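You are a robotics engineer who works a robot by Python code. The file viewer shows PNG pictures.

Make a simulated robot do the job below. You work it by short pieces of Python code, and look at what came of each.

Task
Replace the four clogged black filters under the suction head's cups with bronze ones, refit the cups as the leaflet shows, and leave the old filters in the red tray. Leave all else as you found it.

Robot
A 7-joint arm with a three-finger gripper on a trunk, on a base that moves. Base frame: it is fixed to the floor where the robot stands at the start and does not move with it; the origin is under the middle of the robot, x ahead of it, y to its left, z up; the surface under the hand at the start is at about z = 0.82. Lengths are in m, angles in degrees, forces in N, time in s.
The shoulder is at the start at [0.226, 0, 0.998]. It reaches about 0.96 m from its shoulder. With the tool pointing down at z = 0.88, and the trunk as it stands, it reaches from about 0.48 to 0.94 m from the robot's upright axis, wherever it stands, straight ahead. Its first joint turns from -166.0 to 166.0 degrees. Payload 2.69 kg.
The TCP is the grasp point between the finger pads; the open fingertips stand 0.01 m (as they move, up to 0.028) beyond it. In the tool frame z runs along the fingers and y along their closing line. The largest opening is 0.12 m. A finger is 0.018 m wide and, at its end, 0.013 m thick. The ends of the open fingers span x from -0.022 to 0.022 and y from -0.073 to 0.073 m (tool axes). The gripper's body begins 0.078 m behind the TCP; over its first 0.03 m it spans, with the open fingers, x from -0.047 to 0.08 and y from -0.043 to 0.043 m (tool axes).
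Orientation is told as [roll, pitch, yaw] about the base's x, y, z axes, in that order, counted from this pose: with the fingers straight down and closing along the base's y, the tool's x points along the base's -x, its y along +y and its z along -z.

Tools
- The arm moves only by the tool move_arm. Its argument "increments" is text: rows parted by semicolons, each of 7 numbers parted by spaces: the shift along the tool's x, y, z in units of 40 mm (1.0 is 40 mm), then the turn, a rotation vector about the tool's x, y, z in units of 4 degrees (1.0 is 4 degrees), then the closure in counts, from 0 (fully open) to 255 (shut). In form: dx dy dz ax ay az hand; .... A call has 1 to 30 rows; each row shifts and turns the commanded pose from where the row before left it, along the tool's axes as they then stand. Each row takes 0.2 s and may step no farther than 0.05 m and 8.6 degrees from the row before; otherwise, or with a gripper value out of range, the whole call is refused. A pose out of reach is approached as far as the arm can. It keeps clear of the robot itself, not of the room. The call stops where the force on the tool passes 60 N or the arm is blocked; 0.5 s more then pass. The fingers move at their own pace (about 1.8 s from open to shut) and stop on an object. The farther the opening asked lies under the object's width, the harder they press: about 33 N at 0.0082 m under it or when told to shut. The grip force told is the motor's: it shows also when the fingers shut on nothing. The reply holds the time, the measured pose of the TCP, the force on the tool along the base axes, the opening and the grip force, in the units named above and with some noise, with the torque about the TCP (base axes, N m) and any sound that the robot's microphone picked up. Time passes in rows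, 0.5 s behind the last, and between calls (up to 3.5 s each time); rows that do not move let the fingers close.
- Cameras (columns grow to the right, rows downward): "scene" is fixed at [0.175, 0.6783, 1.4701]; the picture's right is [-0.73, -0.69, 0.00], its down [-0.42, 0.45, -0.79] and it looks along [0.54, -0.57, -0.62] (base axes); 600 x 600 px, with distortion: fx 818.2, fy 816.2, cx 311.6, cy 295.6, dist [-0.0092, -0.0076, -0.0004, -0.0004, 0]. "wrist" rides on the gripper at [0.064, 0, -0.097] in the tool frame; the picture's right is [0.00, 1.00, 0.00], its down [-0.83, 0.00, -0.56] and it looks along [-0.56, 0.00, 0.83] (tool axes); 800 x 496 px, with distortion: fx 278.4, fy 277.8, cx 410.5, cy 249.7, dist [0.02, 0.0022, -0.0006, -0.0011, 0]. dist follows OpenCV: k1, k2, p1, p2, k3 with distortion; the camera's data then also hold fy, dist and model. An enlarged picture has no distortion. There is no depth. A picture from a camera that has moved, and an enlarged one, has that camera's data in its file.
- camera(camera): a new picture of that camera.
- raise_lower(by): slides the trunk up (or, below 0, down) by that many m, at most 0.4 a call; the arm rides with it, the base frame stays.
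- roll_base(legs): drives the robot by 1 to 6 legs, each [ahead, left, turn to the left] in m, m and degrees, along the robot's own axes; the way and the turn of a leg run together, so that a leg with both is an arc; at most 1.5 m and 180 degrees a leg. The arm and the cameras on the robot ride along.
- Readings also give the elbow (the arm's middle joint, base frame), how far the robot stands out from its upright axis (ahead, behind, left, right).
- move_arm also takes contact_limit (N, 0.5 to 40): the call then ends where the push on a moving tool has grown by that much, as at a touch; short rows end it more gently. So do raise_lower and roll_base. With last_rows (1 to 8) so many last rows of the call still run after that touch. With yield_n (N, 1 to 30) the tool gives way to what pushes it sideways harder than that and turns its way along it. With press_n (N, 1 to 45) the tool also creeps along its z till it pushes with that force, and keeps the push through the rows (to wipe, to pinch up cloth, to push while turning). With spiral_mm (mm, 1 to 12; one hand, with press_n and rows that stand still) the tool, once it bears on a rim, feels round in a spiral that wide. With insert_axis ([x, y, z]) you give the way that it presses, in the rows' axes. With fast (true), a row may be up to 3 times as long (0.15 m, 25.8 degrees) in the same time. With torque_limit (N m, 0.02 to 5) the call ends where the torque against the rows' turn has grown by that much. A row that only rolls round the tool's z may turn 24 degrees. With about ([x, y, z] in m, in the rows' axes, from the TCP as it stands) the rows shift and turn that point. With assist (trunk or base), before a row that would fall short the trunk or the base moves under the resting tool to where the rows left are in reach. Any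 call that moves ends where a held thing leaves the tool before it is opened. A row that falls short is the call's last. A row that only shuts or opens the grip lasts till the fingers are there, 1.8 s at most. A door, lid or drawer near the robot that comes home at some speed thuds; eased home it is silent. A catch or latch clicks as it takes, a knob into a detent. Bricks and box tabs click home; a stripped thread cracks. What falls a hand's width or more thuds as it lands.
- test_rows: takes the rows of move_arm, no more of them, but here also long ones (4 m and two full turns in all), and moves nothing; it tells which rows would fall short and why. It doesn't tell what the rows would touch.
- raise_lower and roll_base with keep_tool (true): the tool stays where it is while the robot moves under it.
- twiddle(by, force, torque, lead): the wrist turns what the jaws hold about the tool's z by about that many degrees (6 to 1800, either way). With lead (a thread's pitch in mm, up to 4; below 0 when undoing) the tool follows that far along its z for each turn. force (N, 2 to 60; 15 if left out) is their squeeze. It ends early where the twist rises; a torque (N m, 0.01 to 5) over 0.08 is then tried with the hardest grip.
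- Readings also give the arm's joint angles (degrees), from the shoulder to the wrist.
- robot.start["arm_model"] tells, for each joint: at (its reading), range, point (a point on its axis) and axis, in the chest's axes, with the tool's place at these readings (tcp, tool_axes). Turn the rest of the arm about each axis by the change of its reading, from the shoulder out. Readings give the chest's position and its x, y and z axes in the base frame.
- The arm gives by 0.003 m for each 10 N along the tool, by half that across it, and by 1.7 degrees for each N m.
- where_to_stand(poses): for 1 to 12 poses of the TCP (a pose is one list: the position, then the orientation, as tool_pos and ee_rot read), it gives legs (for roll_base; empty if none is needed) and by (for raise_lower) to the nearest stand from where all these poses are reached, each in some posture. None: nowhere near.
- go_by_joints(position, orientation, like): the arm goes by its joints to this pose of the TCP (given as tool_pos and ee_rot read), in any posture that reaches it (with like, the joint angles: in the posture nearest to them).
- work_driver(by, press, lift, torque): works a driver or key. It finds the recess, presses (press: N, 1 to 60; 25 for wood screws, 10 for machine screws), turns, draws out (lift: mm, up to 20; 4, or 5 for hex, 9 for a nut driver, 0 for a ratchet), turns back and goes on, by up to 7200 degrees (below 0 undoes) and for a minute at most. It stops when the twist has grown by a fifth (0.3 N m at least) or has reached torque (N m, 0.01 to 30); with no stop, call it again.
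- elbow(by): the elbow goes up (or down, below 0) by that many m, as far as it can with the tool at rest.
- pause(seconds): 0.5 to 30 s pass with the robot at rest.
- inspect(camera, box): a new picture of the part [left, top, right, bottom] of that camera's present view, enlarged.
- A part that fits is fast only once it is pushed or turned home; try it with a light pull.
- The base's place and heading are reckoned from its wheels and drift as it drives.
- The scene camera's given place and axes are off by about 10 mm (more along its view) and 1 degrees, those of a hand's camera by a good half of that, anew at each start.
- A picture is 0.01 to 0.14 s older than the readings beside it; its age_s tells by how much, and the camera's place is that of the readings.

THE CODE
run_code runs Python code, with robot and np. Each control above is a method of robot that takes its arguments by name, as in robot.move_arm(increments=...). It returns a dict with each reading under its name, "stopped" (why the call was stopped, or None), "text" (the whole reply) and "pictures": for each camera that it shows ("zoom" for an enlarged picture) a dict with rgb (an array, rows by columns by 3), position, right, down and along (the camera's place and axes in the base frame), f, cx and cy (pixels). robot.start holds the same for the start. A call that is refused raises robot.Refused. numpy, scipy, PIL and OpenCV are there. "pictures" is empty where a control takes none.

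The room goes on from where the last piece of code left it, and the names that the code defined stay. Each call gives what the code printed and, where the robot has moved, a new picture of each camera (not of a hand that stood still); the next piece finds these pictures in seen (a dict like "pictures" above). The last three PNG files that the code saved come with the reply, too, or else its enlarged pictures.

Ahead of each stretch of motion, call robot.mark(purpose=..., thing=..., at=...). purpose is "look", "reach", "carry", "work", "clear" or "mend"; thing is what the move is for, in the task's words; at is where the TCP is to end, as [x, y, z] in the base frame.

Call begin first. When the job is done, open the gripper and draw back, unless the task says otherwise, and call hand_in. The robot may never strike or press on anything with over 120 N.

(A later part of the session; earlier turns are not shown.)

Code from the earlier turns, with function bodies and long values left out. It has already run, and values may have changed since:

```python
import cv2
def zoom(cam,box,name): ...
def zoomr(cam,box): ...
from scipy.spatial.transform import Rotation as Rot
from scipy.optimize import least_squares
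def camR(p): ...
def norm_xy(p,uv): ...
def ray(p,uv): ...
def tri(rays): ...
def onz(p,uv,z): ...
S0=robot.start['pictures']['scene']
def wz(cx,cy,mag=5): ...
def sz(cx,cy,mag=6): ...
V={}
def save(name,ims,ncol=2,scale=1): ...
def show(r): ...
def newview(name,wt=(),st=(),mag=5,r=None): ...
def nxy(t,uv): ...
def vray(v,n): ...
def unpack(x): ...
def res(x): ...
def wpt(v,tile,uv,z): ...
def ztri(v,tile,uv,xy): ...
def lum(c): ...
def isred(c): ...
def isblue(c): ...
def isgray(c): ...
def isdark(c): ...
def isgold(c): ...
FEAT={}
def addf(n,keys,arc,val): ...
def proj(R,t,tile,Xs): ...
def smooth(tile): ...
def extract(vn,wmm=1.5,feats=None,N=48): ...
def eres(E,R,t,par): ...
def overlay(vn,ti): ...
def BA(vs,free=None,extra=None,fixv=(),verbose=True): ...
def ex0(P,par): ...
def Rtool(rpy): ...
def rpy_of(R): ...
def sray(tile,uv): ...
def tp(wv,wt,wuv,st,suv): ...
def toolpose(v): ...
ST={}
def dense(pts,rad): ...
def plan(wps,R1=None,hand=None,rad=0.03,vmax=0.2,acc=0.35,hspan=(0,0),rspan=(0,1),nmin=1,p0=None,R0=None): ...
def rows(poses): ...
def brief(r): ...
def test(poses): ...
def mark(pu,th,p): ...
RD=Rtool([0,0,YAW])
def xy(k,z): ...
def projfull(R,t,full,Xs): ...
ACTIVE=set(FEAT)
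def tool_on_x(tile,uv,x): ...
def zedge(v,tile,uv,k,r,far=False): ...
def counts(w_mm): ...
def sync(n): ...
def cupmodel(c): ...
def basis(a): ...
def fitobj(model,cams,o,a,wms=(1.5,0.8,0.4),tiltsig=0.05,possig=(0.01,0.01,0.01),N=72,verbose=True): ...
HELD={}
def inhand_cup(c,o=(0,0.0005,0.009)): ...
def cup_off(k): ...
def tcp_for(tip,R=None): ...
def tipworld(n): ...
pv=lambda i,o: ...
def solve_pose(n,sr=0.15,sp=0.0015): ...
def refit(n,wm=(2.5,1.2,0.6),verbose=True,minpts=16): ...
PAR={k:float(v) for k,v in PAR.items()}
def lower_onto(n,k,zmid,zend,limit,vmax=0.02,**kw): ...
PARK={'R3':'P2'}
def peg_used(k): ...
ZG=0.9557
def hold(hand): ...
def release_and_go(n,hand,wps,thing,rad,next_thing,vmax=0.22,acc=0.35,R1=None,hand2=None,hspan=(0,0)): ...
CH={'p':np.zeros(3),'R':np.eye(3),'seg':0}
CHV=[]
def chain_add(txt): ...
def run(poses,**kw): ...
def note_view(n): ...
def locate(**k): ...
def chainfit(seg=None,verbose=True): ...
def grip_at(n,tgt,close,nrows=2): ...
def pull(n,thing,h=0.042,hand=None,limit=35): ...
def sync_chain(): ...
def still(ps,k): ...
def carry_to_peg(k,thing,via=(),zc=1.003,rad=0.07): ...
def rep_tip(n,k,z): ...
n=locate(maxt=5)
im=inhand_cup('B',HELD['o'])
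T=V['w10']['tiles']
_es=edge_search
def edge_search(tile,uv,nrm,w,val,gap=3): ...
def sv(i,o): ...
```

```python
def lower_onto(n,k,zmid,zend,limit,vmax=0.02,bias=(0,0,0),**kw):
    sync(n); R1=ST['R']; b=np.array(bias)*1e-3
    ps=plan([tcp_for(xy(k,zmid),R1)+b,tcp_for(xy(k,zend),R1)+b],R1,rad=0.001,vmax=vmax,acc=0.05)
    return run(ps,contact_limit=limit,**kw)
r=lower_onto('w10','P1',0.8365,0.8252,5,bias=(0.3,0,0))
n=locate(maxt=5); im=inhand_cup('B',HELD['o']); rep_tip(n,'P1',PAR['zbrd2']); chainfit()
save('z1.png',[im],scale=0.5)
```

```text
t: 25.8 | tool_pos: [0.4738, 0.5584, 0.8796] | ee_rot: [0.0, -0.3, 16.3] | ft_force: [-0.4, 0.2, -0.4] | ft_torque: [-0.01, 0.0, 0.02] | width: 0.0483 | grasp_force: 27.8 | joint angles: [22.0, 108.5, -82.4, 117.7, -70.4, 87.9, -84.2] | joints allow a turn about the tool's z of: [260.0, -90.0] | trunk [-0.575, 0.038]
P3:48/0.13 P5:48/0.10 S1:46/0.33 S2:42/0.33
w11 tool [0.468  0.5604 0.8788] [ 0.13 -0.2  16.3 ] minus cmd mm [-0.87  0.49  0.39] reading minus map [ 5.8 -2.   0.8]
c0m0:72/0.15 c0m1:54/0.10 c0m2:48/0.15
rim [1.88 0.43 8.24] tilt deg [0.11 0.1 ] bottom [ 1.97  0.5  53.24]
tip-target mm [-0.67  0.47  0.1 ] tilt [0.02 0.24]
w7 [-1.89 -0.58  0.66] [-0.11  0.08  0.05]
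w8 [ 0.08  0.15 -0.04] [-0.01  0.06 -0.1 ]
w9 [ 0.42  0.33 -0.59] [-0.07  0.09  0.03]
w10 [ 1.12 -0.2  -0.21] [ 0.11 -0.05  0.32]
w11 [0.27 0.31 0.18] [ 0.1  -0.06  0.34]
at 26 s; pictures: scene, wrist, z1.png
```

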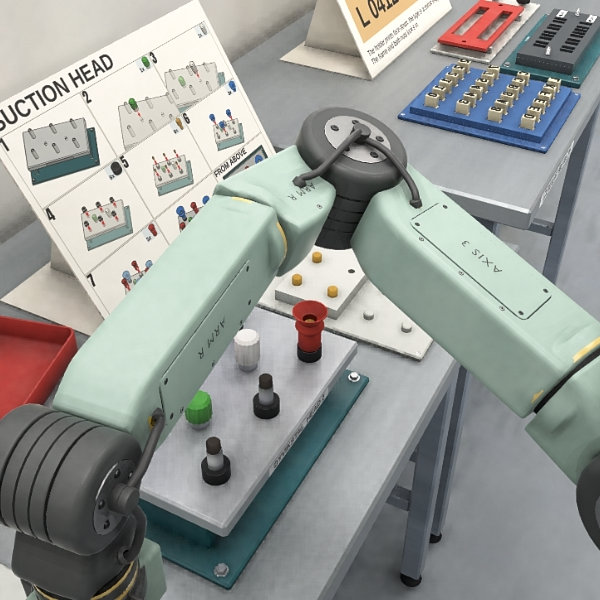

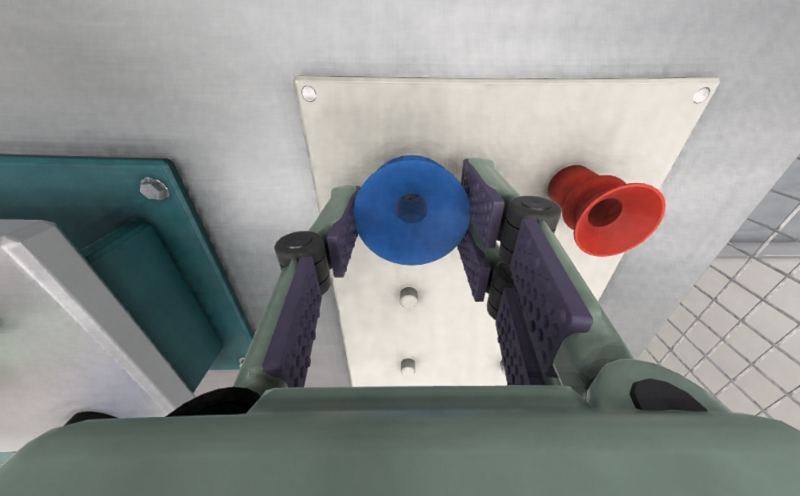

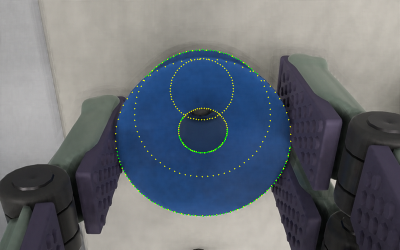

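```python
def plan(wps,R1=None,hand=None,rad=0.03,vmax=0.2,acc=0.35,dec=None,hspan=(0,0),rspan=(0,1),nmin=1,tail=0):
    p0=ST['p'];R0=ST['R'];R1=R0 if R1 is None else R1; dec=dec or acc
    D=dense([p0]+list(wps),rad); sl=np.r_[0,np.cumsum(np.linalg.norm(np.diff(D,axis=0),axis=1))]; L=sl[-1]
    rv=Rot.from_matrix(R0.T@R1).as_rotvec()
    s=np.linspace(0,L,2001); sm=(s[1:]+s[:-1])/2
    v=np.minimum(np.minimum(vmax,np.sqrt(2*acc*sm)),np.sqrt(2*dec*(L-sm)))
    if tail: v=np.minimum(v,np.maximum((L-sm)/tail,np.minimum(0.008,v)))
    tt=np.r_[0,np.cumsum(np.diff(s)/np.maximum(v,1e-9))] if L>1e-7 else np.linspace(0,0.2,2001); T=tt[-1]
    n=max(nmin,int(np.ceil(T/0.2-0.2)),int(np.ceil(np.degrees(np.linalg.norm(rv))/5/(rspan[1]-rspan[0]))))
    poses=[]
    for k in range(1,n+1):
        sk=np.interp(T*k/n,tt,s); p=np.array([np.interp(sk,sl,D[:,j]) for j in range(3)]); u=sk/L if L>1e-6 else k/n
        ur=np.clip((u-rspan[0])/(rspan[1]-rspan[0]),0,1)
        poses.append((p,R0@Rot.from_rotvec(rv*ur).as_matrix(),ST['hand'] if hand is None or u<hspan[0] else hand))
    return poses
SIG={'w7':0.002,'w10':0.001}
def chainfit(verbose=4):
    D=[(n,p,R,*toolpose(n)) for n,s_,p,R in CHV if s_==CH['seg']]
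    p0,R0=D[0][3],D[0][4]@D[0][2].T; p0=p0-R0@D[0][1]
    def un(x): return p0+x[:3],Rot.from_rotvec(x[3:]).as_matrix()@R0
    def f(x):
        b,B=un(x); return np.concatenate([np.r_[(A-(b+B@p))/SIG.get(n,0.0005),Rot.from_matrix(AR@(B@R).T).as_rotvec()/np.radians(0.25)] for n,p,R,A,AR in D])
    s=least_squares(f,np.zeros(6),x_scale=1e-3); b,B=un(s.x)
    if verbose:
        for n,p,R,A,AR in D[-verbose:]: print('  chain',n,((A-(b+B@p))*1000).round(2),np.degrees(Rot.from_matrix(AR@(B@R).T).as_rotvec()).round(2))
    return b+B@CH['p'],B@CH['R']
def release_and_go(hand,wps,thing,rad,next_thing,vmax=0.22,acc=0.35,R1=None,hand2=None,hspan=(0,0),tail=0.3,purpose='reach'):
    sync_chain()
    mark('clear',thing,ST['p'])
    r=run(hold(hand))
    wps=[np.r_[ST['p'][:2],w] if np.isscalar(w) else w for w in wps]
    ps=plan(wps,RD if R1 is None else R1,hand=hand2,hspan=hspan,rad=rad,vmax=vmax,acc=acc,rspan=(0.15,0.85),tail=tail)
    mark(purpose,next_thing,wps[-1])
    return run(ps)
PARK['B3']='P1'; peg_used('P1')
GO=RD@np.array([0,0.0004,0])
r=release_and_go(counts(63),[1.005,xy('B2',1.005)-GO,xy('B2',ZG)-GO],'blue cup on its peg',[0.07,0.025],'back-left blue cup')
n=locate(maxt=5); SIG[n]=0.001
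print('tool-cup',((toolpose(n)[0]-xy('B2',ZG)+GO)*1000).round(2)); chainfit()
save('z1.png',[wz(410,215,3)],scale=0.5)
```

```text
t: 26.6 | tool_pos: [0.4739, 0.5584, 0.8795] | ee_rot: [0.0, -0.3, 16.3] | ft_force: [-0.2, 0.3, 0.1] | mean force: [-0.35, -0.11, -0.04] | ft_torque: [0.02, 0.06, -0.01] | width: 0.0632 | grasp_force: 0.0 | joint angles: [22.0, 108.5, -82.3, 117.7, -70.4, 87.9, -84.2] | joints allow a turn about the tool's z of: [260.0, -90.0] | trunk [-0.575, 0.038]
t: 30.0 | tool_pos: [0.652, 0.4114, 0.9564] | ee_rot: [0.1, -0.3, 16.3] | ft_force: [-0.1, -0.2, 0.1] | ft_torque: [0.03, 0.0, -0.02] | width: 0.0632 | grasp_force: 0.0 | joint angles: [45.8, 107.1, -73.9, 104.1, -69.3, 100.5, -118.0] | joints allow a turn about the tool's z of: [290.0, -50.0] | trunk [-0.575, 0.038]
holeB2:30/0.09 rimB2:48/0.20 colB2:27/0.10 holeR1:36/0.10 rimR1:48/0.16 colR1:30/0.20 colB1:32/0.15 P3:47/0.15 P5:48/0.16 P6:48/0.10
w12 tool [0.6463 0.4128 0.9568] [ 0.16 -0.2  16.31] minus cmd mm [-0.63 -0.7   1.07] reading minus map [ 5.7 -1.4 -0.4]
tool-cup [-0.63 -0.7   1.07]
  chain w9 [ 0.08  0.18 -0.43] [-0.14  0.12 -0.05]
  chain w10 [ 1.07 -0.32 -0.29] [ 0.04 -0.02  0.25]
  chain w11 [0.21 0.17 0.1 ] [ 0.04 -0.03  0.26]
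  chain w12 [-0.57 -0.7   0.9 ] [ 0.18 -0.09  0.32]
at 30 s; pictures: scene, wrist, z1.png
```

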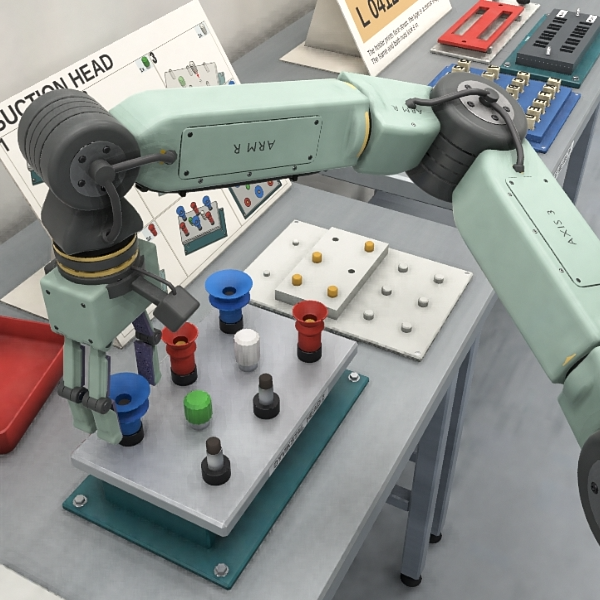

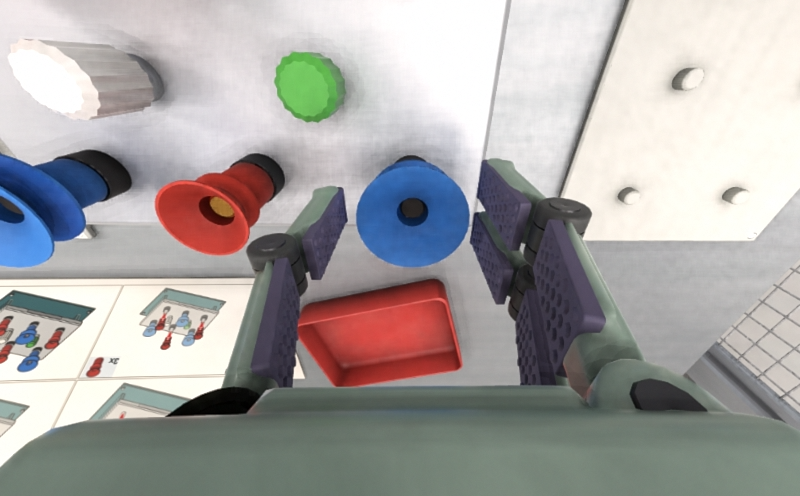

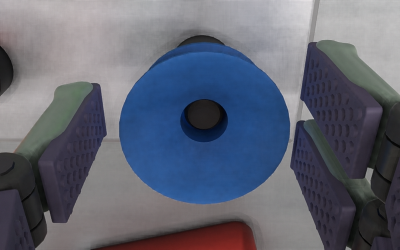

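```python
def close_here(hand,corr=(0,0,0)):
    sync_chain(); p=ST['p']+np.array(corr)
    return run([(p,ST['R'].copy(),hand)] if not np.any(corr) else [(p,ST['R'].copy(),ST['hand']),(p,ST['R'].copy(),hand)])
def pull(thing,h=0.042,hand=None,limit=35):
    sync_chain(); p0=ST['p'].copy()
    mark('work',thing,p0+[0,0,h])
    if hand is not None: ST['hand']=hand
    return run(plan([p0+[0,0,h]],ST['R'],vmax=0.025,acc=0.06),contact_limit=limit)
r=close_here(counts(37))
assert 0.046<r['width']<0.051 and np.linalg.norm(r['ft_force'])<10
r=pull('back-left blue cup: pull off its stem')
cup_off('B2')
n=locate(maxt=5); im=inhand_cup('B',(0.0,0.0004,0.009)); chainfit()
save('z1.png',[im,sz(128,410)],scale=0.6)
```

```text
t: 31.0 | tool_pos: [0.6519, 0.4116, 0.9563] | ee_rot: [0.0, -0.1, 16.0] | ft_force: [-0.6, 0.9, 0.6] | mean force: [-0.18, 0.12, -0.09] | ft_torque: [0.01, 0.0, 0.08] | width: 0.0479 | grasp_force: 31.5 | joint angles: [45.8, 107.1, -73.9, 104.1, -69.3, 100.5, -117.6] | joints allow a turn about the tool's z of: [290.0, -50.0] | trunk [-0.575, 0.038]
t: 33.5 | tool_pos: [0.6533, 0.4106, 0.9993] | ee_rot: [0.0, 0.0, 16.0] | ft_force: [0.0, 0.5, -0.1] | ft_torque: [0.0, -0.02, 0.0] | width: 0.0479 | grasp_force: 31.4 | joint angles: [44.7, 110.0, -70.9, 100.0, -66.3, 104.0, -118.8] | joints allow a turn about the tool's z of: [290.0, -50.0] | heard: pop | trunk [-0.575, 0.038]
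colB2:40/0.16 holeR1:37/0.09 rimR1:48/0.12 colR1:48/0.16 holeB1:35/0.07 rimB1:47/0.15 colB1:39/0.11 P3:48/0.15 P4:45/0.19 P5:48/0.10 F4:37/0.09 P6:48/0.08
w13 tool [0.6469 0.4139 0.9982] [ 0.14 -0.17 15.97] minus cmd mm [0.01 0.44 0.35] reading minus map [ 6.4 -3.3  1.1]
c0m0:69/0.17 c0m1:72/0.07 c0m2:54/0.21
rim [-0.71  0.69  9.96] tilt deg [ 0.14 -0.16] bottom [-0.61  0.57 54.96]
  chain w10 [ 1.08 -0.41 -0.36] [0.03 0.01 0.23]
  chain w11 [0.22 0.09 0.04] [ 0.02 -0.    0.25]
  chain w12 [-0.57 -0.81  0.79] [ 0.16 -0.07  0.31]
  chain w13 [0.03 0.33 0.23] [ 0.14 -0.05 -0.04]
at 34 s; pictures: scene, wrist, z1.png
```

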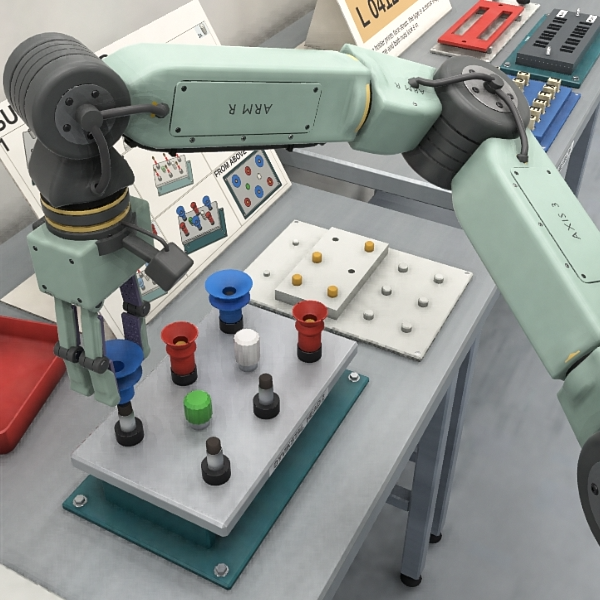

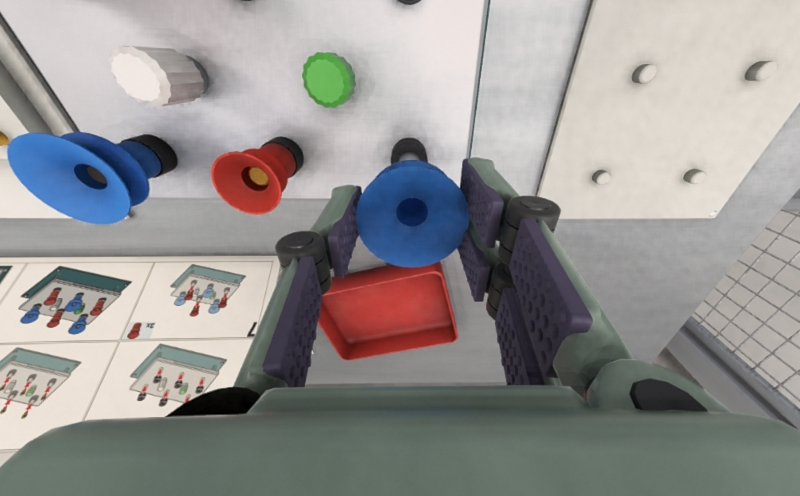

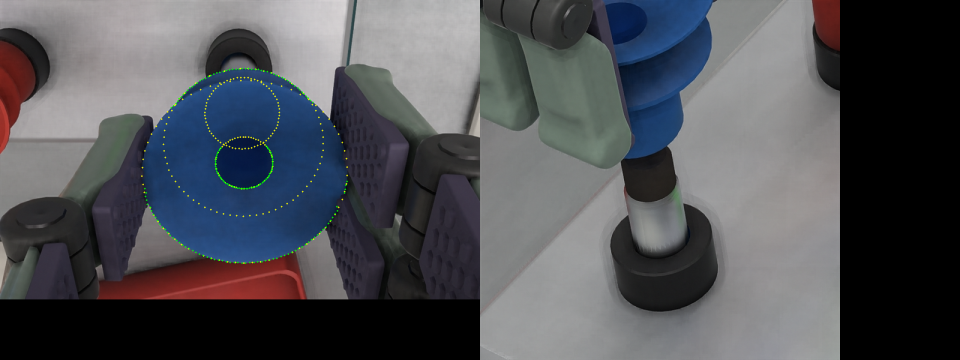

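```python
def carry_to_peg(k,thing,via=(),zc=1.0,rad=0.07):
    sync_chain()
    tgt=tcp_for(xy(k,0.840))
    wps=list(via)+[np.r_[tgt[:2],zc],tgt]
    ps=plan(wps,RD,rad=rad,vmax=0.2,acc=0.3,tail=0.3)
    mark('carry',thing,tcp_for(xy(k,0.8255)))
    return run(ps)
r=carry_to_peg('P3','back-left blue cup to a parking peg')
n=locate(maxt=5); SIG[n]=0.001; im=inhand_cup('B',HELD['o']); rep_tip(n,'P3',0.8335); chainfit()
save('z1.png',[im],scale=0.5)
```

```text
t: 36.6 | tool_pos: [0.5537, 0.579, 0.8935] | ee_rot: [0.0, 0.0, 16.0] | ft_force: [0.3, -0.3, -0.2] | ft_torque: [0.02, -0.01, 0.04] | width: 0.0479 | grasp_force: 31.5 | joint angles: [20.8, 108.2, -84.6, 103.7, -71.2, 90.7, -96.6] | joints allow a turn about the tool's z of: [270.0, -80.0] | trunk [-0.575, 0.038]
colB2:46/0.16 P4:48/0.19
w14 tool [0.5479 0.5817 0.8941] [ 0.07 -0.08 15.96] minus cmd mm [-0.15 -0.91 -0.82] reading minus map [ 5.8 -2.7 -0.6]
c0m0:69/0.19 c0m1:72/0.11 c0m2:54/0.19
rim [-0.83  0.72 10.03] tilt deg [ 0.47 -0.31] bottom [-0.46  0.47 55.02]
tip-target mm [-0.21 -0.95  5.62] tilt [-0.3  -0.34]
  chain w11 [0.23 0.15 0.11] [0.03 0.   0.24]
  chain w12 [-0.56 -0.77  0.82] [ 0.17 -0.06  0.3 ]
  chain w13 [0.04 0.37 0.27] [ 0.15 -0.04 -0.04]
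  chain w14 [-0.14 -0.85 -0.75] [ 0.1  -0.06 -0.  ]
at 37 s; pictures: scene, wrist, z1.png
```

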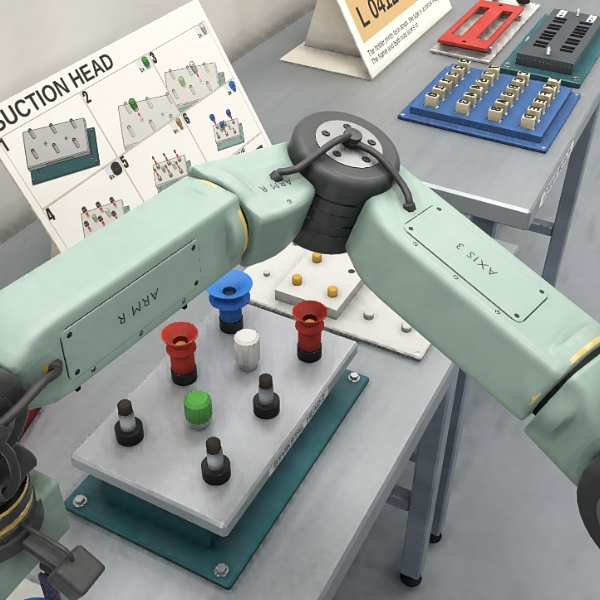

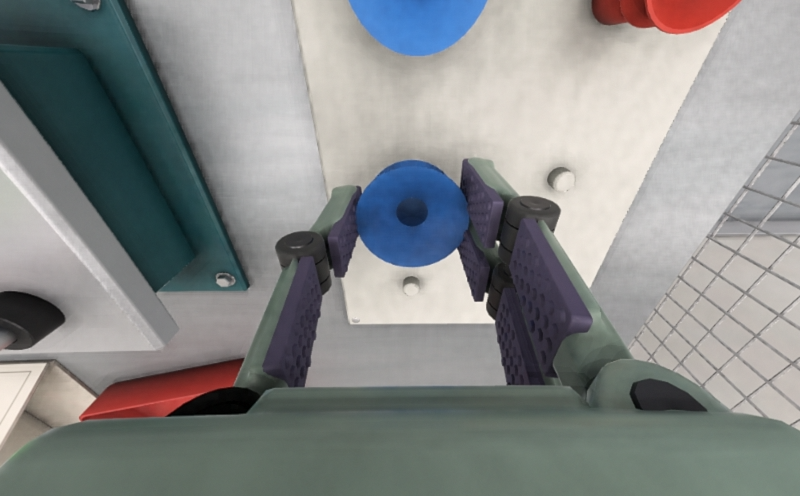

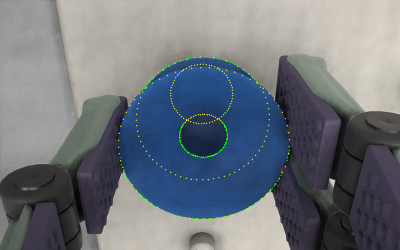

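```python
V[n]['tiles'].append(wz(411,285)); refit(n); e=rep_tip(n,'P3',0.8335)
def lower_chain(n,k,zmid,zend,limit,gain=0.35,vmax=0.02,xyk=None,**kw):
    sync_chain(); A,AR=toolpose(n)
    err=(A+AR@HELD['tip'])-(ST['p']+ST['R']@HELD['tip']); b=-gain*err
    P=lambda z: tcp_for(xy(k,z),ST['R'])+b
    ps=plan([P(zmid),P(zend)],ST['R'],rad=0.001,vmax=vmax,acc=0.05)
    return run(ps,contact_limit=limit,**kw)
assert np.linalg.norm(e[:2])<0.002
r=lower_chain(n,'P3',0.8365,0.8252,5)
n=locate(maxt=4,extra_tiles=[(411,295)]); im=inhand_cup('B',HELD['o']); rep_tip(n,'P3',PAR['zbrd2']); chainfit()
save('z1.png',[im],scale=0.5)
```

```text
colB2:46/0.16 P4:48/0.19
w14 tool [0.5479 0.5817 0.8941] [ 0.07 -0.08 15.96] minus cmd mm [-0.15 -0.91 -0.82] reading minus map [ 5.8 -2.7 -0.6]
tip-target mm [-0.21 -0.95  5.62] tilt [-0.3  -0.34]
t: 38.3 | tool_pos: [0.5553, 0.5806, 0.8811] | ee_rot: [0.1, 0.0, 16.0] | ft_force: [0.9, -0.2, 0.0] | ft_torque: [0.04, 0.0, -0.07] | width: 0.0479 | grasp_force: 31.5 | joint angles: [20.7, 107.2, -85.8, 104.2, -72.4, 89.6, -96.3] | joints allow a turn about the tool's z of: [270.0, -70.0] | trunk [-0.575, 0.038]
P4:48/0.18 P5:48/0.18
w15 tool [0.5487 0.5821 0.8806] [ 0.17 -0.03 15.99] minus cmd mm [ 0.54 -0.93  0.13] reading minus map [ 6.6 -1.5  0.5]
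c0m0:69/0.17 c0m1:51/0.12 c0m2:54/0.17
rim [-0.9   0.72 10.  ] tilt deg [ 0.78 -0.29] bottom [-0.29  0.49 55.  ]
tip-target mm [ 0.38 -0.52  0.12] tilt [-0.69 -0.31]
  chain w12 [-0.64 -0.59  0.79] [ 0.17 -0.06  0.32]
  chain w13 [-0.04  0.55  0.24] [ 0.14 -0.04 -0.03]
  chain w14 [-0.27 -0.7  -0.77] [ 0.1  -0.05  0.01]
  chain w15 [ 0.41 -0.78  0.1 ] [0.18 0.03 0.04]
at 38 s; pictures: scene, wrist, z1.png
```

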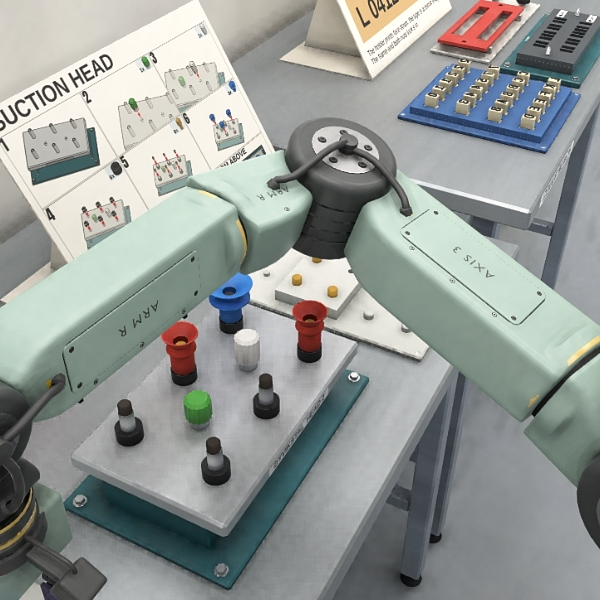

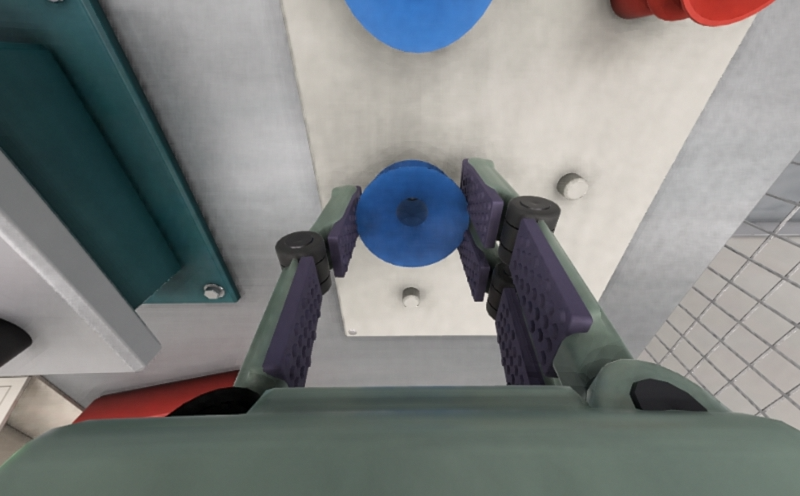

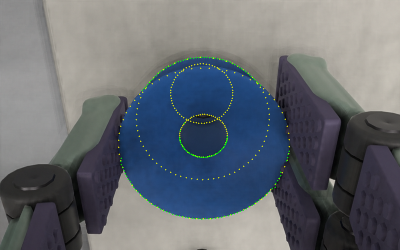

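```python
PARK['B2']='P3'; peg_used('P3')
r=release_and_go(counts(63),[1.005,xy('B1',1.005)-GO,xy('B1',ZG)-GO],'blue cup on its peg',[0.07,0.025],'back-right blue cup')
n=locate(maxt=6); SIG[n]=0.001
e=toolpose(n)[0]-xy('B1',ZG)+GO
print('tool-cup',(e*1000).round(2)); chainfit()
save('z1.png',[wz(410,215,3)],scale=0.5)
```

```text
t: 39.1 | tool_pos: [0.5553, 0.5809, 0.8811] | ee_rot: [0.0, 0.0, 16.0] | ft_force: [-0.5, 0.6, -0.3] | mean force: [-0.03, -0.06, 0.04] | ft_torque: [0.0, -0.02, -0.01] | width: 0.0628 | grasp_force: 0.1 | joint angles: [20.7, 107.2, -85.8, 104.2, -72.4, 89.7, -96.3] | joints allow a turn about the tool's z of: [270.0, -70.0] | trunk [-0.575, 0.038]
t: 43.0 | tool_pos: [0.7026, 0.2351, 0.9576] | ee_rot: [0.0, 0.0, 16.0] | ft_force: [-0.2, 0.3, 0.3] | ft_torque: [-0.03, 0.0, -0.01] | width: 0.0628 | grasp_force: 0.0 | joint angles: [66.5, 104.0, -72.2, 102.8, -72.0, 103.6, -139.7] | joints allow a turn about the tool's z of: [130.0, -30.0] | trunk [-0.575, 0.038]
colB2:48/0.11 holeR1:36/0.12 rimR1:47/0.13 colR1:45/0.09 holeB1:30/0.11 rimB1:48/0.19 colB1:26/0.15 h1:48/0.11 h2:48/0.12 F2:48/0.10 F3:48/0.12 F4:48/0.08
w16 tool [0.6959 0.2391 0.9563] [ 0.11 -0.12 15.93] minus cmd mm [-0.43 -1.23  0.59] reading minus map [ 6.7 -4.   1.3]
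tool-cup [-0.43 -1.23  0.59]
  chain w13 [-0.    0.62  0.2 ] [ 0.14 -0.03 -0.02]
  chain w14 [-0.29 -0.65 -0.8 ] [ 0.09 -0.04  0.03]
  chain w15 [ 0.38 -0.73  0.08] [0.18 0.04 0.06]
  chain w16 [-0.36 -1.15  0.55] [ 0.13 -0.08 -0.02]
at 43 s; pictures: scene, wrist, z1.png
```

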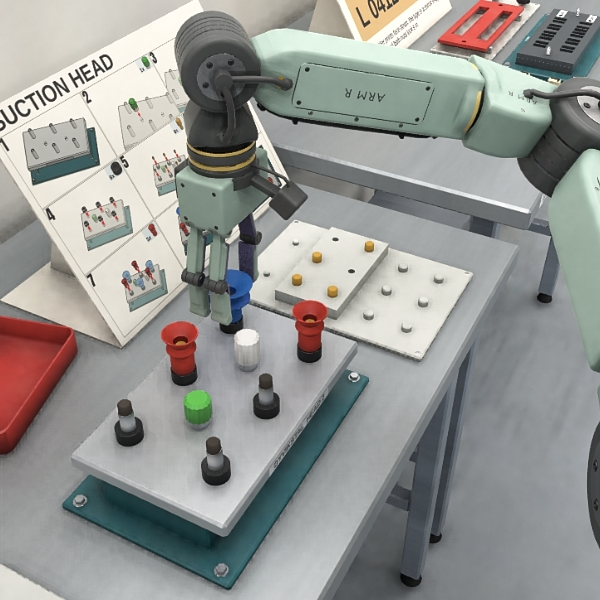

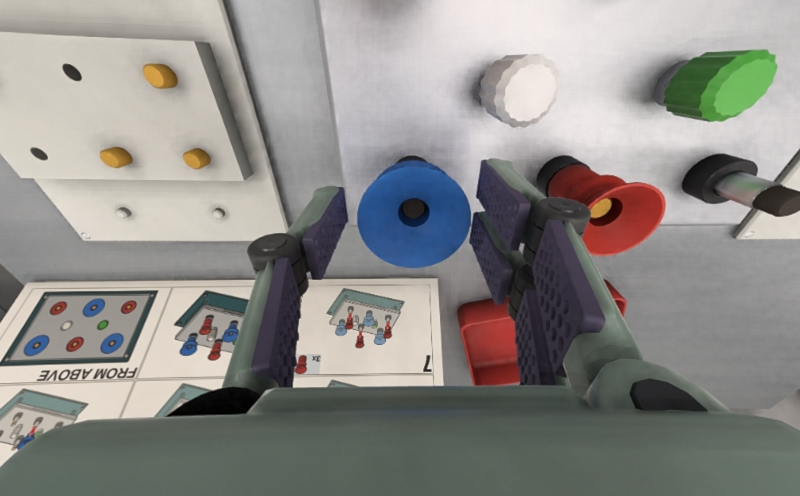

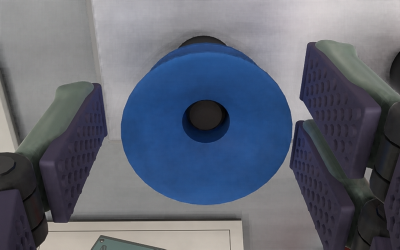

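```python
r=close_here(counts(37),corr=(0.0002,0.0005,0))
assert 0.046<r['width']<0.051 and np.linalg.norm(r['ft_force'])<10
r=pull('back-right blue cup: pull off its stem')
cup_off('B1')
n=locate(maxt=6); im=inhand_cup('B',(0.0,0.0004,0.009)); chainfit()
save('z1.png',[im,sz(232,300)],scale=0.6)
```

```text
t: 44.1 | tool_pos: [0.7019, 0.2364, 0.9583] | ee_rot: [0.0, 0.0, 16.0] | ft_force: [0.4, -1.6, 0.1] | ft_torque: [-0.04, -0.06, 0.03] | width: 0.0477 | grasp_force: 32.4 | joint angles: [66.4, 104.0, -72.2, 102.8, -72.0, 103.6, -139.6] | joints allow a turn about the tool's z of: [130.0, -30.0] | trunk [-0.575, 0.038]
t: 46.7 | tool_pos: [0.7031, 0.2382, 0.9996] | ee_rot: [0.0, 0.0, 16.0] | ft_force: [-0.6, -0.1, -0.5] | ft_torque: [-0.03, 0.0, 0.03] | width: 0.0477 | grasp_force: 32.8 | joint angles: [65.2, 107.1, -69.1, 98.7, -69.0, 106.9, -140.5] | joints allow a turn about the tool's z of: [100.0, -30.0] | heard: pop | trunk [-0.575, 0.038]
colB2:48/0.07 holeR1:36/0.07 rimR1:39/0.11 colR1:47/0.14 colB1:38/0.17 h1:48/0.08 h2:48/0.10 F1:48/0.08 F2:48/0.08 F3:48/0.04 F4:48/0.11
w17 tool [0.6964 0.2411 0.9984] [ 0.13 -0.1  15.94] minus cmd mm [-0.05  0.33  0.67] reading minus map [ 6.7 -2.9  1.2]
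c0m0:69/0.18 c0m1:72/0.08 c0m2:52/0.25
rim [-0.3   0.74  9.62] tilt deg [ 0.33 -0.21] bottom [-4.000e-02  5.700e-01  5.462e+01]
  chain w14 [-0.29 -0.68 -0.84] [ 0.11 -0.02  0.02]
  chain w15 [ 0.38 -0.76  0.04] [0.19 0.07 0.05]
  chain w16 [-0.37 -1.21  0.38] [ 0.15 -0.06 -0.02]
  chain w17 [-0.05  0.26  0.49] [ 0.16 -0.02 -0.01]
at 47 s; pictures: scene, wrist, z1.png
```

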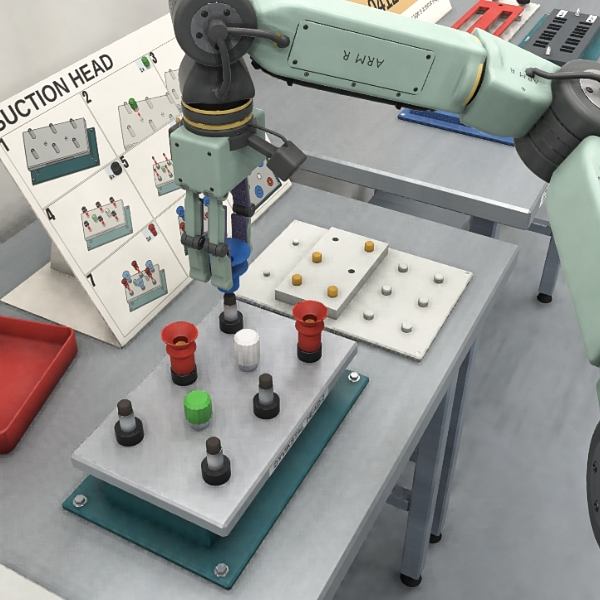

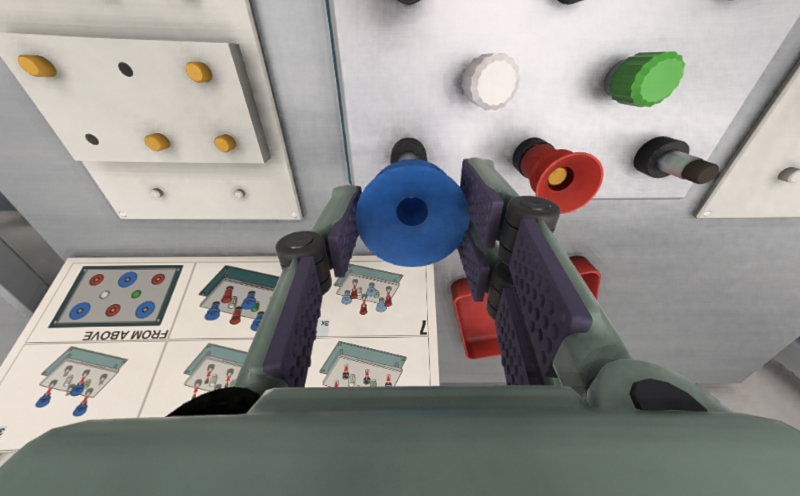

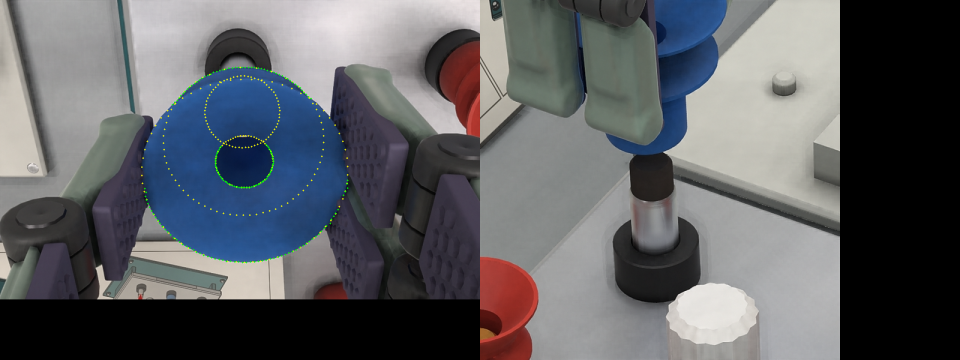

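```python
STEMS={k:sz(*c) for k,c in {'R3':(215,460),'B3':(266,395),'B2':(127,420)}.items()}
cen=np.mean([[PAR[f'P{i}x'],PAR[f'P{i}y']] for i in range(1,7)],0)
for a,b in(('S3','S2'),('S4','S1')):
    PAR[a+'x'],PAR[a+'y']=2*cen-[PAR[b+'x'],PAR[b+'y']]; addf(a,(a+'x',a+'y','zscr','rscr'),('all',180),sv); ACTIVE.add(a)
sync_chain()
r=carry_to_peg('P5','back-right blue cup to a parking peg',via=[ST['p']+[-0.004,0.022,0.024]],zc=1.02,rad=[0.02,0.08])
n=locate(maxt=5); SIG[n]=0.001; im=inhand_cup('B',HELD['o']); e=rep_tip(n,'P5',0.8335); chainfit()
save('z1.png',list(STEMS.values()),ncol=3)
```

```text
t: 50.9 | tool_pos: [0.6365, 0.6024, 0.8949] | ee_rot: [0.0, 0.0, 16.0] | ft_force: [0.3, -0.7, 0.6] | ft_torque: [-0.03, 0.01, 0.02] | width: 0.0477 | grasp_force: 33.1 | joint angles: [16.1, 107.5, -89.0, 86.4, -72.7, 92.0, -109.5] | joints allow a turn about the tool's z of: [290.0, -60.0] | trunk [-0.575, 0.038]
P6:48/0.18 S4:41/0.14
w18 tool [0.6307 0.6062 0.8951] [ 0.07 -0.07 15.93] minus cmd mm [0.42 0.04 0.47] reading minus map [ 5.8 -3.8 -0.2]
c0m0:69/0.14 c0m1:71/0.10 c0m2:52/0.18
rim [-0.31  0.74  9.64] tilt deg [ 0.23 -0.22] bottom [-0.13  0.57 54.64]
tip-target mm [0.55 0.15 6.95] tilt [-0.12 -0.18]
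  chain w15 [ 0.35 -0.77  0.  ] [0.18 0.07 0.05]
  chain w16 [-0.37 -1.2   0.37] [ 0.14 -0.05 -0.02]
  chain w17 [-0.05  0.27  0.49] [ 0.16 -0.02 -0.01]
  chain w18 [0.39 0.04 0.42] [ 0.08 -0.04 -0.02]
at 51 s; pictures: scene, wrist, z1.png
```

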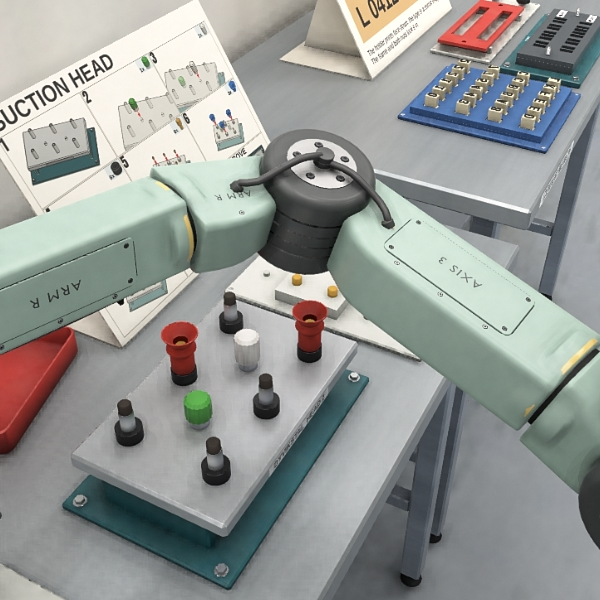

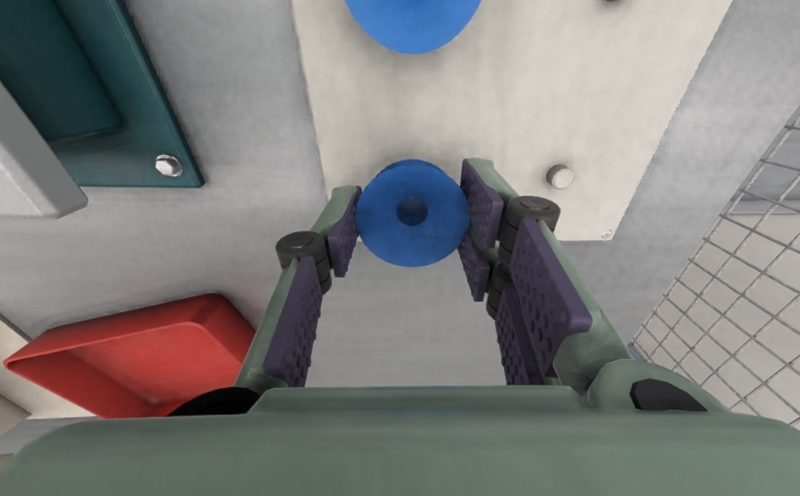

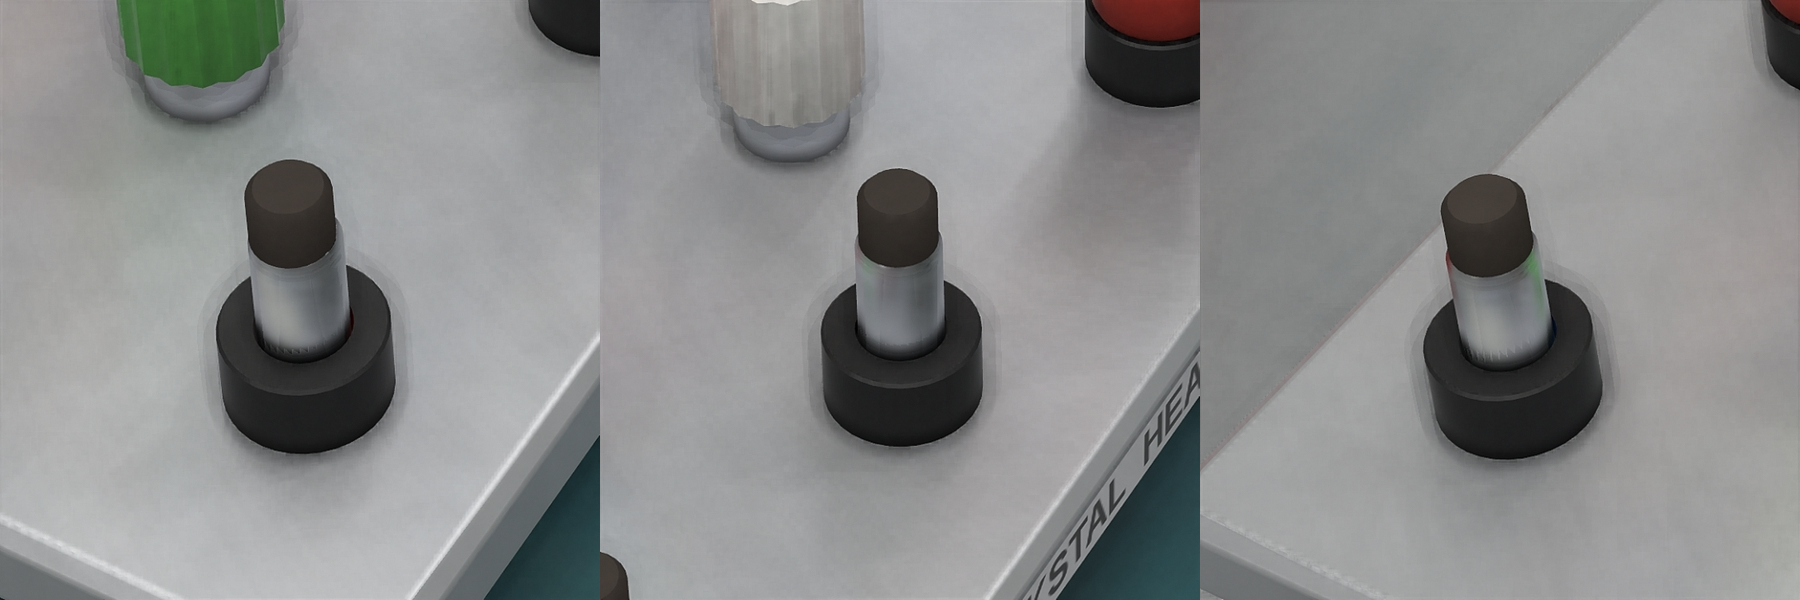

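```python
r=lower_chain(n,'P5',0.8375,0.8252,5)
n=locate(maxt=4); im=inhand_cup('B',HELD['o']); rep_tip(n,'P5',PAR['zbrd2']); chainfit(2)
STEMS['B1']=sz(231,312)
V['s1x']={'cam':'scene','full':S0,'tiles':[STEMS[k] for k in('R3','B3','B2','B1')],'R':V['s0']['R'],'t':V['s0']['t']}
Rs,ts=V['s0']['R'],V['s0']['t']
for i,(k,uvb,uvt) in enumerate((('R3',(292,267),(289,189)),('B3',(298,266),(297,193)),('B2',(288,276),(283,200)))):
    print(k,'head bottom z',round(zedge('s1x',i,uvb,'c'+k,0.0064),4),'top z',round(ztri('s1x',i,uvt,xy('c'+k,0)[:2]),4))
save('z1.png',[im,STEMS['B1']],scale=0.6)
```

```text
t: 52.4 | tool_pos: [0.6366, 0.6029, 0.8818] | ee_rot: [0.0, 0.0, 16.0] | ft_force: [0.0, 0.0, 0.1] | ft_torque: [0.0, -0.02, 0.02] | width: 0.0477 | grasp_force: 32.7 | joint angles: [16.3, 106.4, -89.8, 87.4, -73.7, 90.8, -109.1] | joints allow a turn about the tool's z of: [290.0, -60.0] | trunk [-0.575, 0.038]
P6:48/0.16 S4:42/0.15
w19 tool [0.6304 0.6054 0.8806] [ 0.03 -0.05 15.96] minus cmd mm [ 0.37 -0.7   0.9 ] reading minus map [ 6.2 -2.5  1.2]
c0m0:68/0.12 c0m1:47/0.07 c0m2:52/0.24
rim [-0.35  0.76  9.63] tilt deg [ 0.42 -0.25] bottom [-2.000e-02  5.600e-01  5.462e+01]
tip-target mm [ 0.15 -0.75  0.46] tilt [-0.3  -0.32]
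  chain w18 [0.31 0.11 0.24] [ 0.06 -0.02 -0.01]
  chain w19 [ 0.28 -0.63  0.72] [ 0.01 -0.01  0.02]
R3 head bottom z 0.9217 top z 0.9313
B3 head bottom z 0.9217 top z 0.9315
B2 head bottom z 0.9217 top z 0.9315
at 52 s; pictures: scene, wrist, z1.png
```

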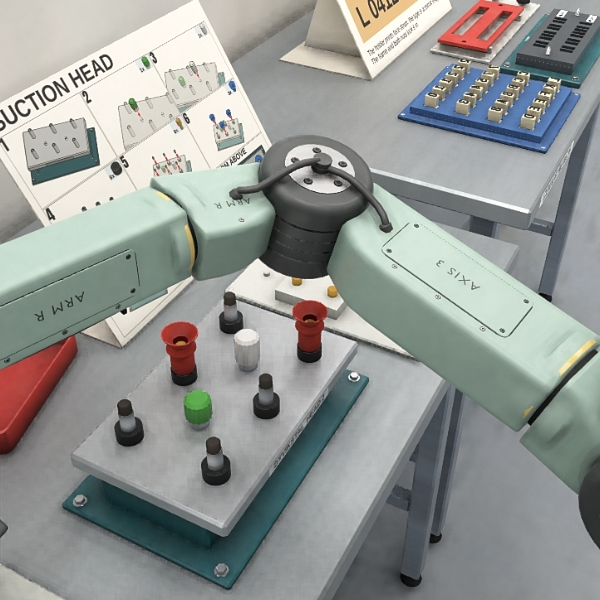

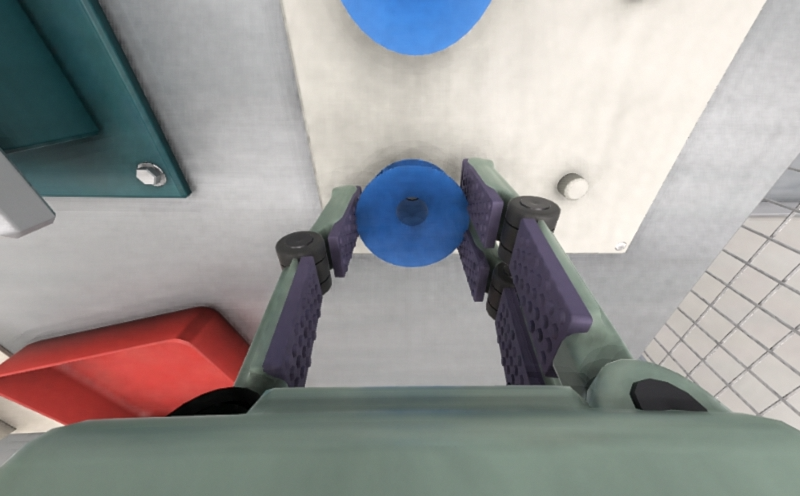

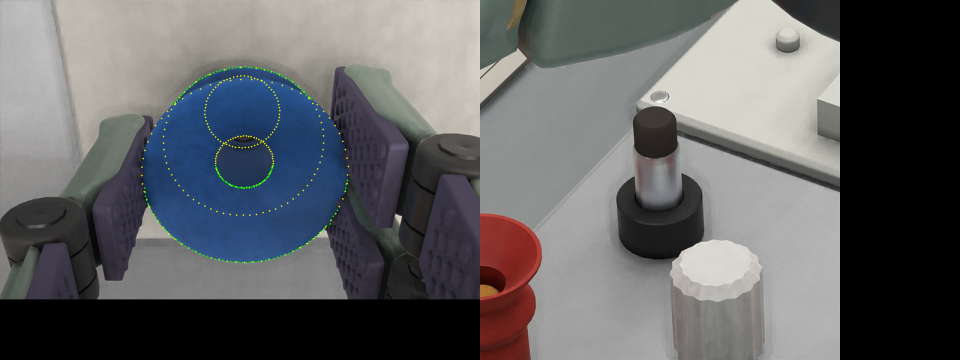

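```python
k3=tool_on_x(V['w3']['tiles'][0],(47,286),0.0101)*1000; print(k3)
pts=np.array([[73.2,-39.7],[41.65,-22.45],[-k3[1],k3[2]]])
s=least_squares(lambda x:np.hypot(pts[:,0]-x[0],pts[:,1]-x[1])-x[2],[30,-85,62]); print(s.x)
KIN=s.x.copy()
def tipz(w): return (KIN[1]+np.sqrt(KIN[2]**2-(w/2+13.35-KIN[0])**2)+49.9)/1000
print([round(tipz(w)*1000,2) for w in(10,12,20,26,33.5,48,63)])
PARK['B1']='P5'; peg_used('P5')
ZF=0.9230+tipz(11); print(ZF)
GF=RD@np.array([0,0.0008,0])
def fxy(k,z): return xy('c'+k,z)
r=release_and_go(counts(63),[0.99,fxy('B2',0.99)-GF,fxy('B2',ZF)-GF],'blue cup on its peg',[0.06,0.025],'black filter, back left',hand2=counts(26),hspan=(0.3,0))
n=locate(maxt=5,extra_tiles=[(410,190,5)]); SIG[n]=0.001
e=toolpose(n)[0]-fxy('B2',ZF)+GF
print('tool-target',(e*1000).round(2)); chainfit(2)
save('z1.png',[V[n]['tiles'][0],wz(410,230,3),sz(127,400)],ncol=2)
```

```text
[ 10.1        -29.23783923 -21.34310872]
[ 30.18191538 -80.90220693  59.56658006]
[np.float64(27.38), np.float64(27.57), np.float64(28.17), np.float64(28.44), np.float64(28.56), np.float64(28.13), np.float64(26.73)]
0.9504765512102739
t: 53.0 | tool_pos: [0.6366, 0.6028, 0.8818] | ee_rot: [0.0, 0.0, 16.0] | ft_force: [0.2, 0.4, 0.6] | mean force: [-0.19, 0.13, 0.51] | ft_torque: [0.0, 0.03, -0.02] | width: 0.0624 | grasp_force: 0.1 | joint angles: [16.3, 106.4, -89.8, 87.4, -73.7, 90.8, -109.1] | joints allow a turn about the tool's z of: [290.0, -60.0] | trunk [-0.575, 0.038]
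t: 56.1 | tool_pos: [0.6529, 0.4116, 0.9506] | ee_rot: [-0.1, 0.1, 15.9] | ft_force: [0.6, 0.3, -1.3] | ft_torque: [-0.01, 0.02, -0.03] | width: 0.0255 | grasp_force: 0.0 | joint angles: [46.4, 110.0, -77.0, 104.2, -67.2, 97.1, -118.8] | joints allow a turn about the tool's z of: [290.0, -50.0] | trunk [-0.575, 0.038]
colB2:44/0.11 holeR1:39/0.12 rimR1:48/0.14 colR1:30/0.15 colB1:34/0.09 P6:48/0.11 S3:40/0.14 S4:40/0.18
w20 tool [0.6471 0.4137 0.9498] [ 0.02  0.09 15.9 ] minus cmd mm [ 0.1   0.58 -0.64] reading minus map [ 5.8 -2.1  0.8]
tool-target [ 0.1   0.58 -0.64]
  chain w19 [ 0.28 -0.64  0.74] [ 0.01 -0.02  0.02]
  chain w20 [ 0.09  0.56 -0.61] [-0.    0.08 -0.05]
at 56 s; pictures: scene, wrist, z1.png
```

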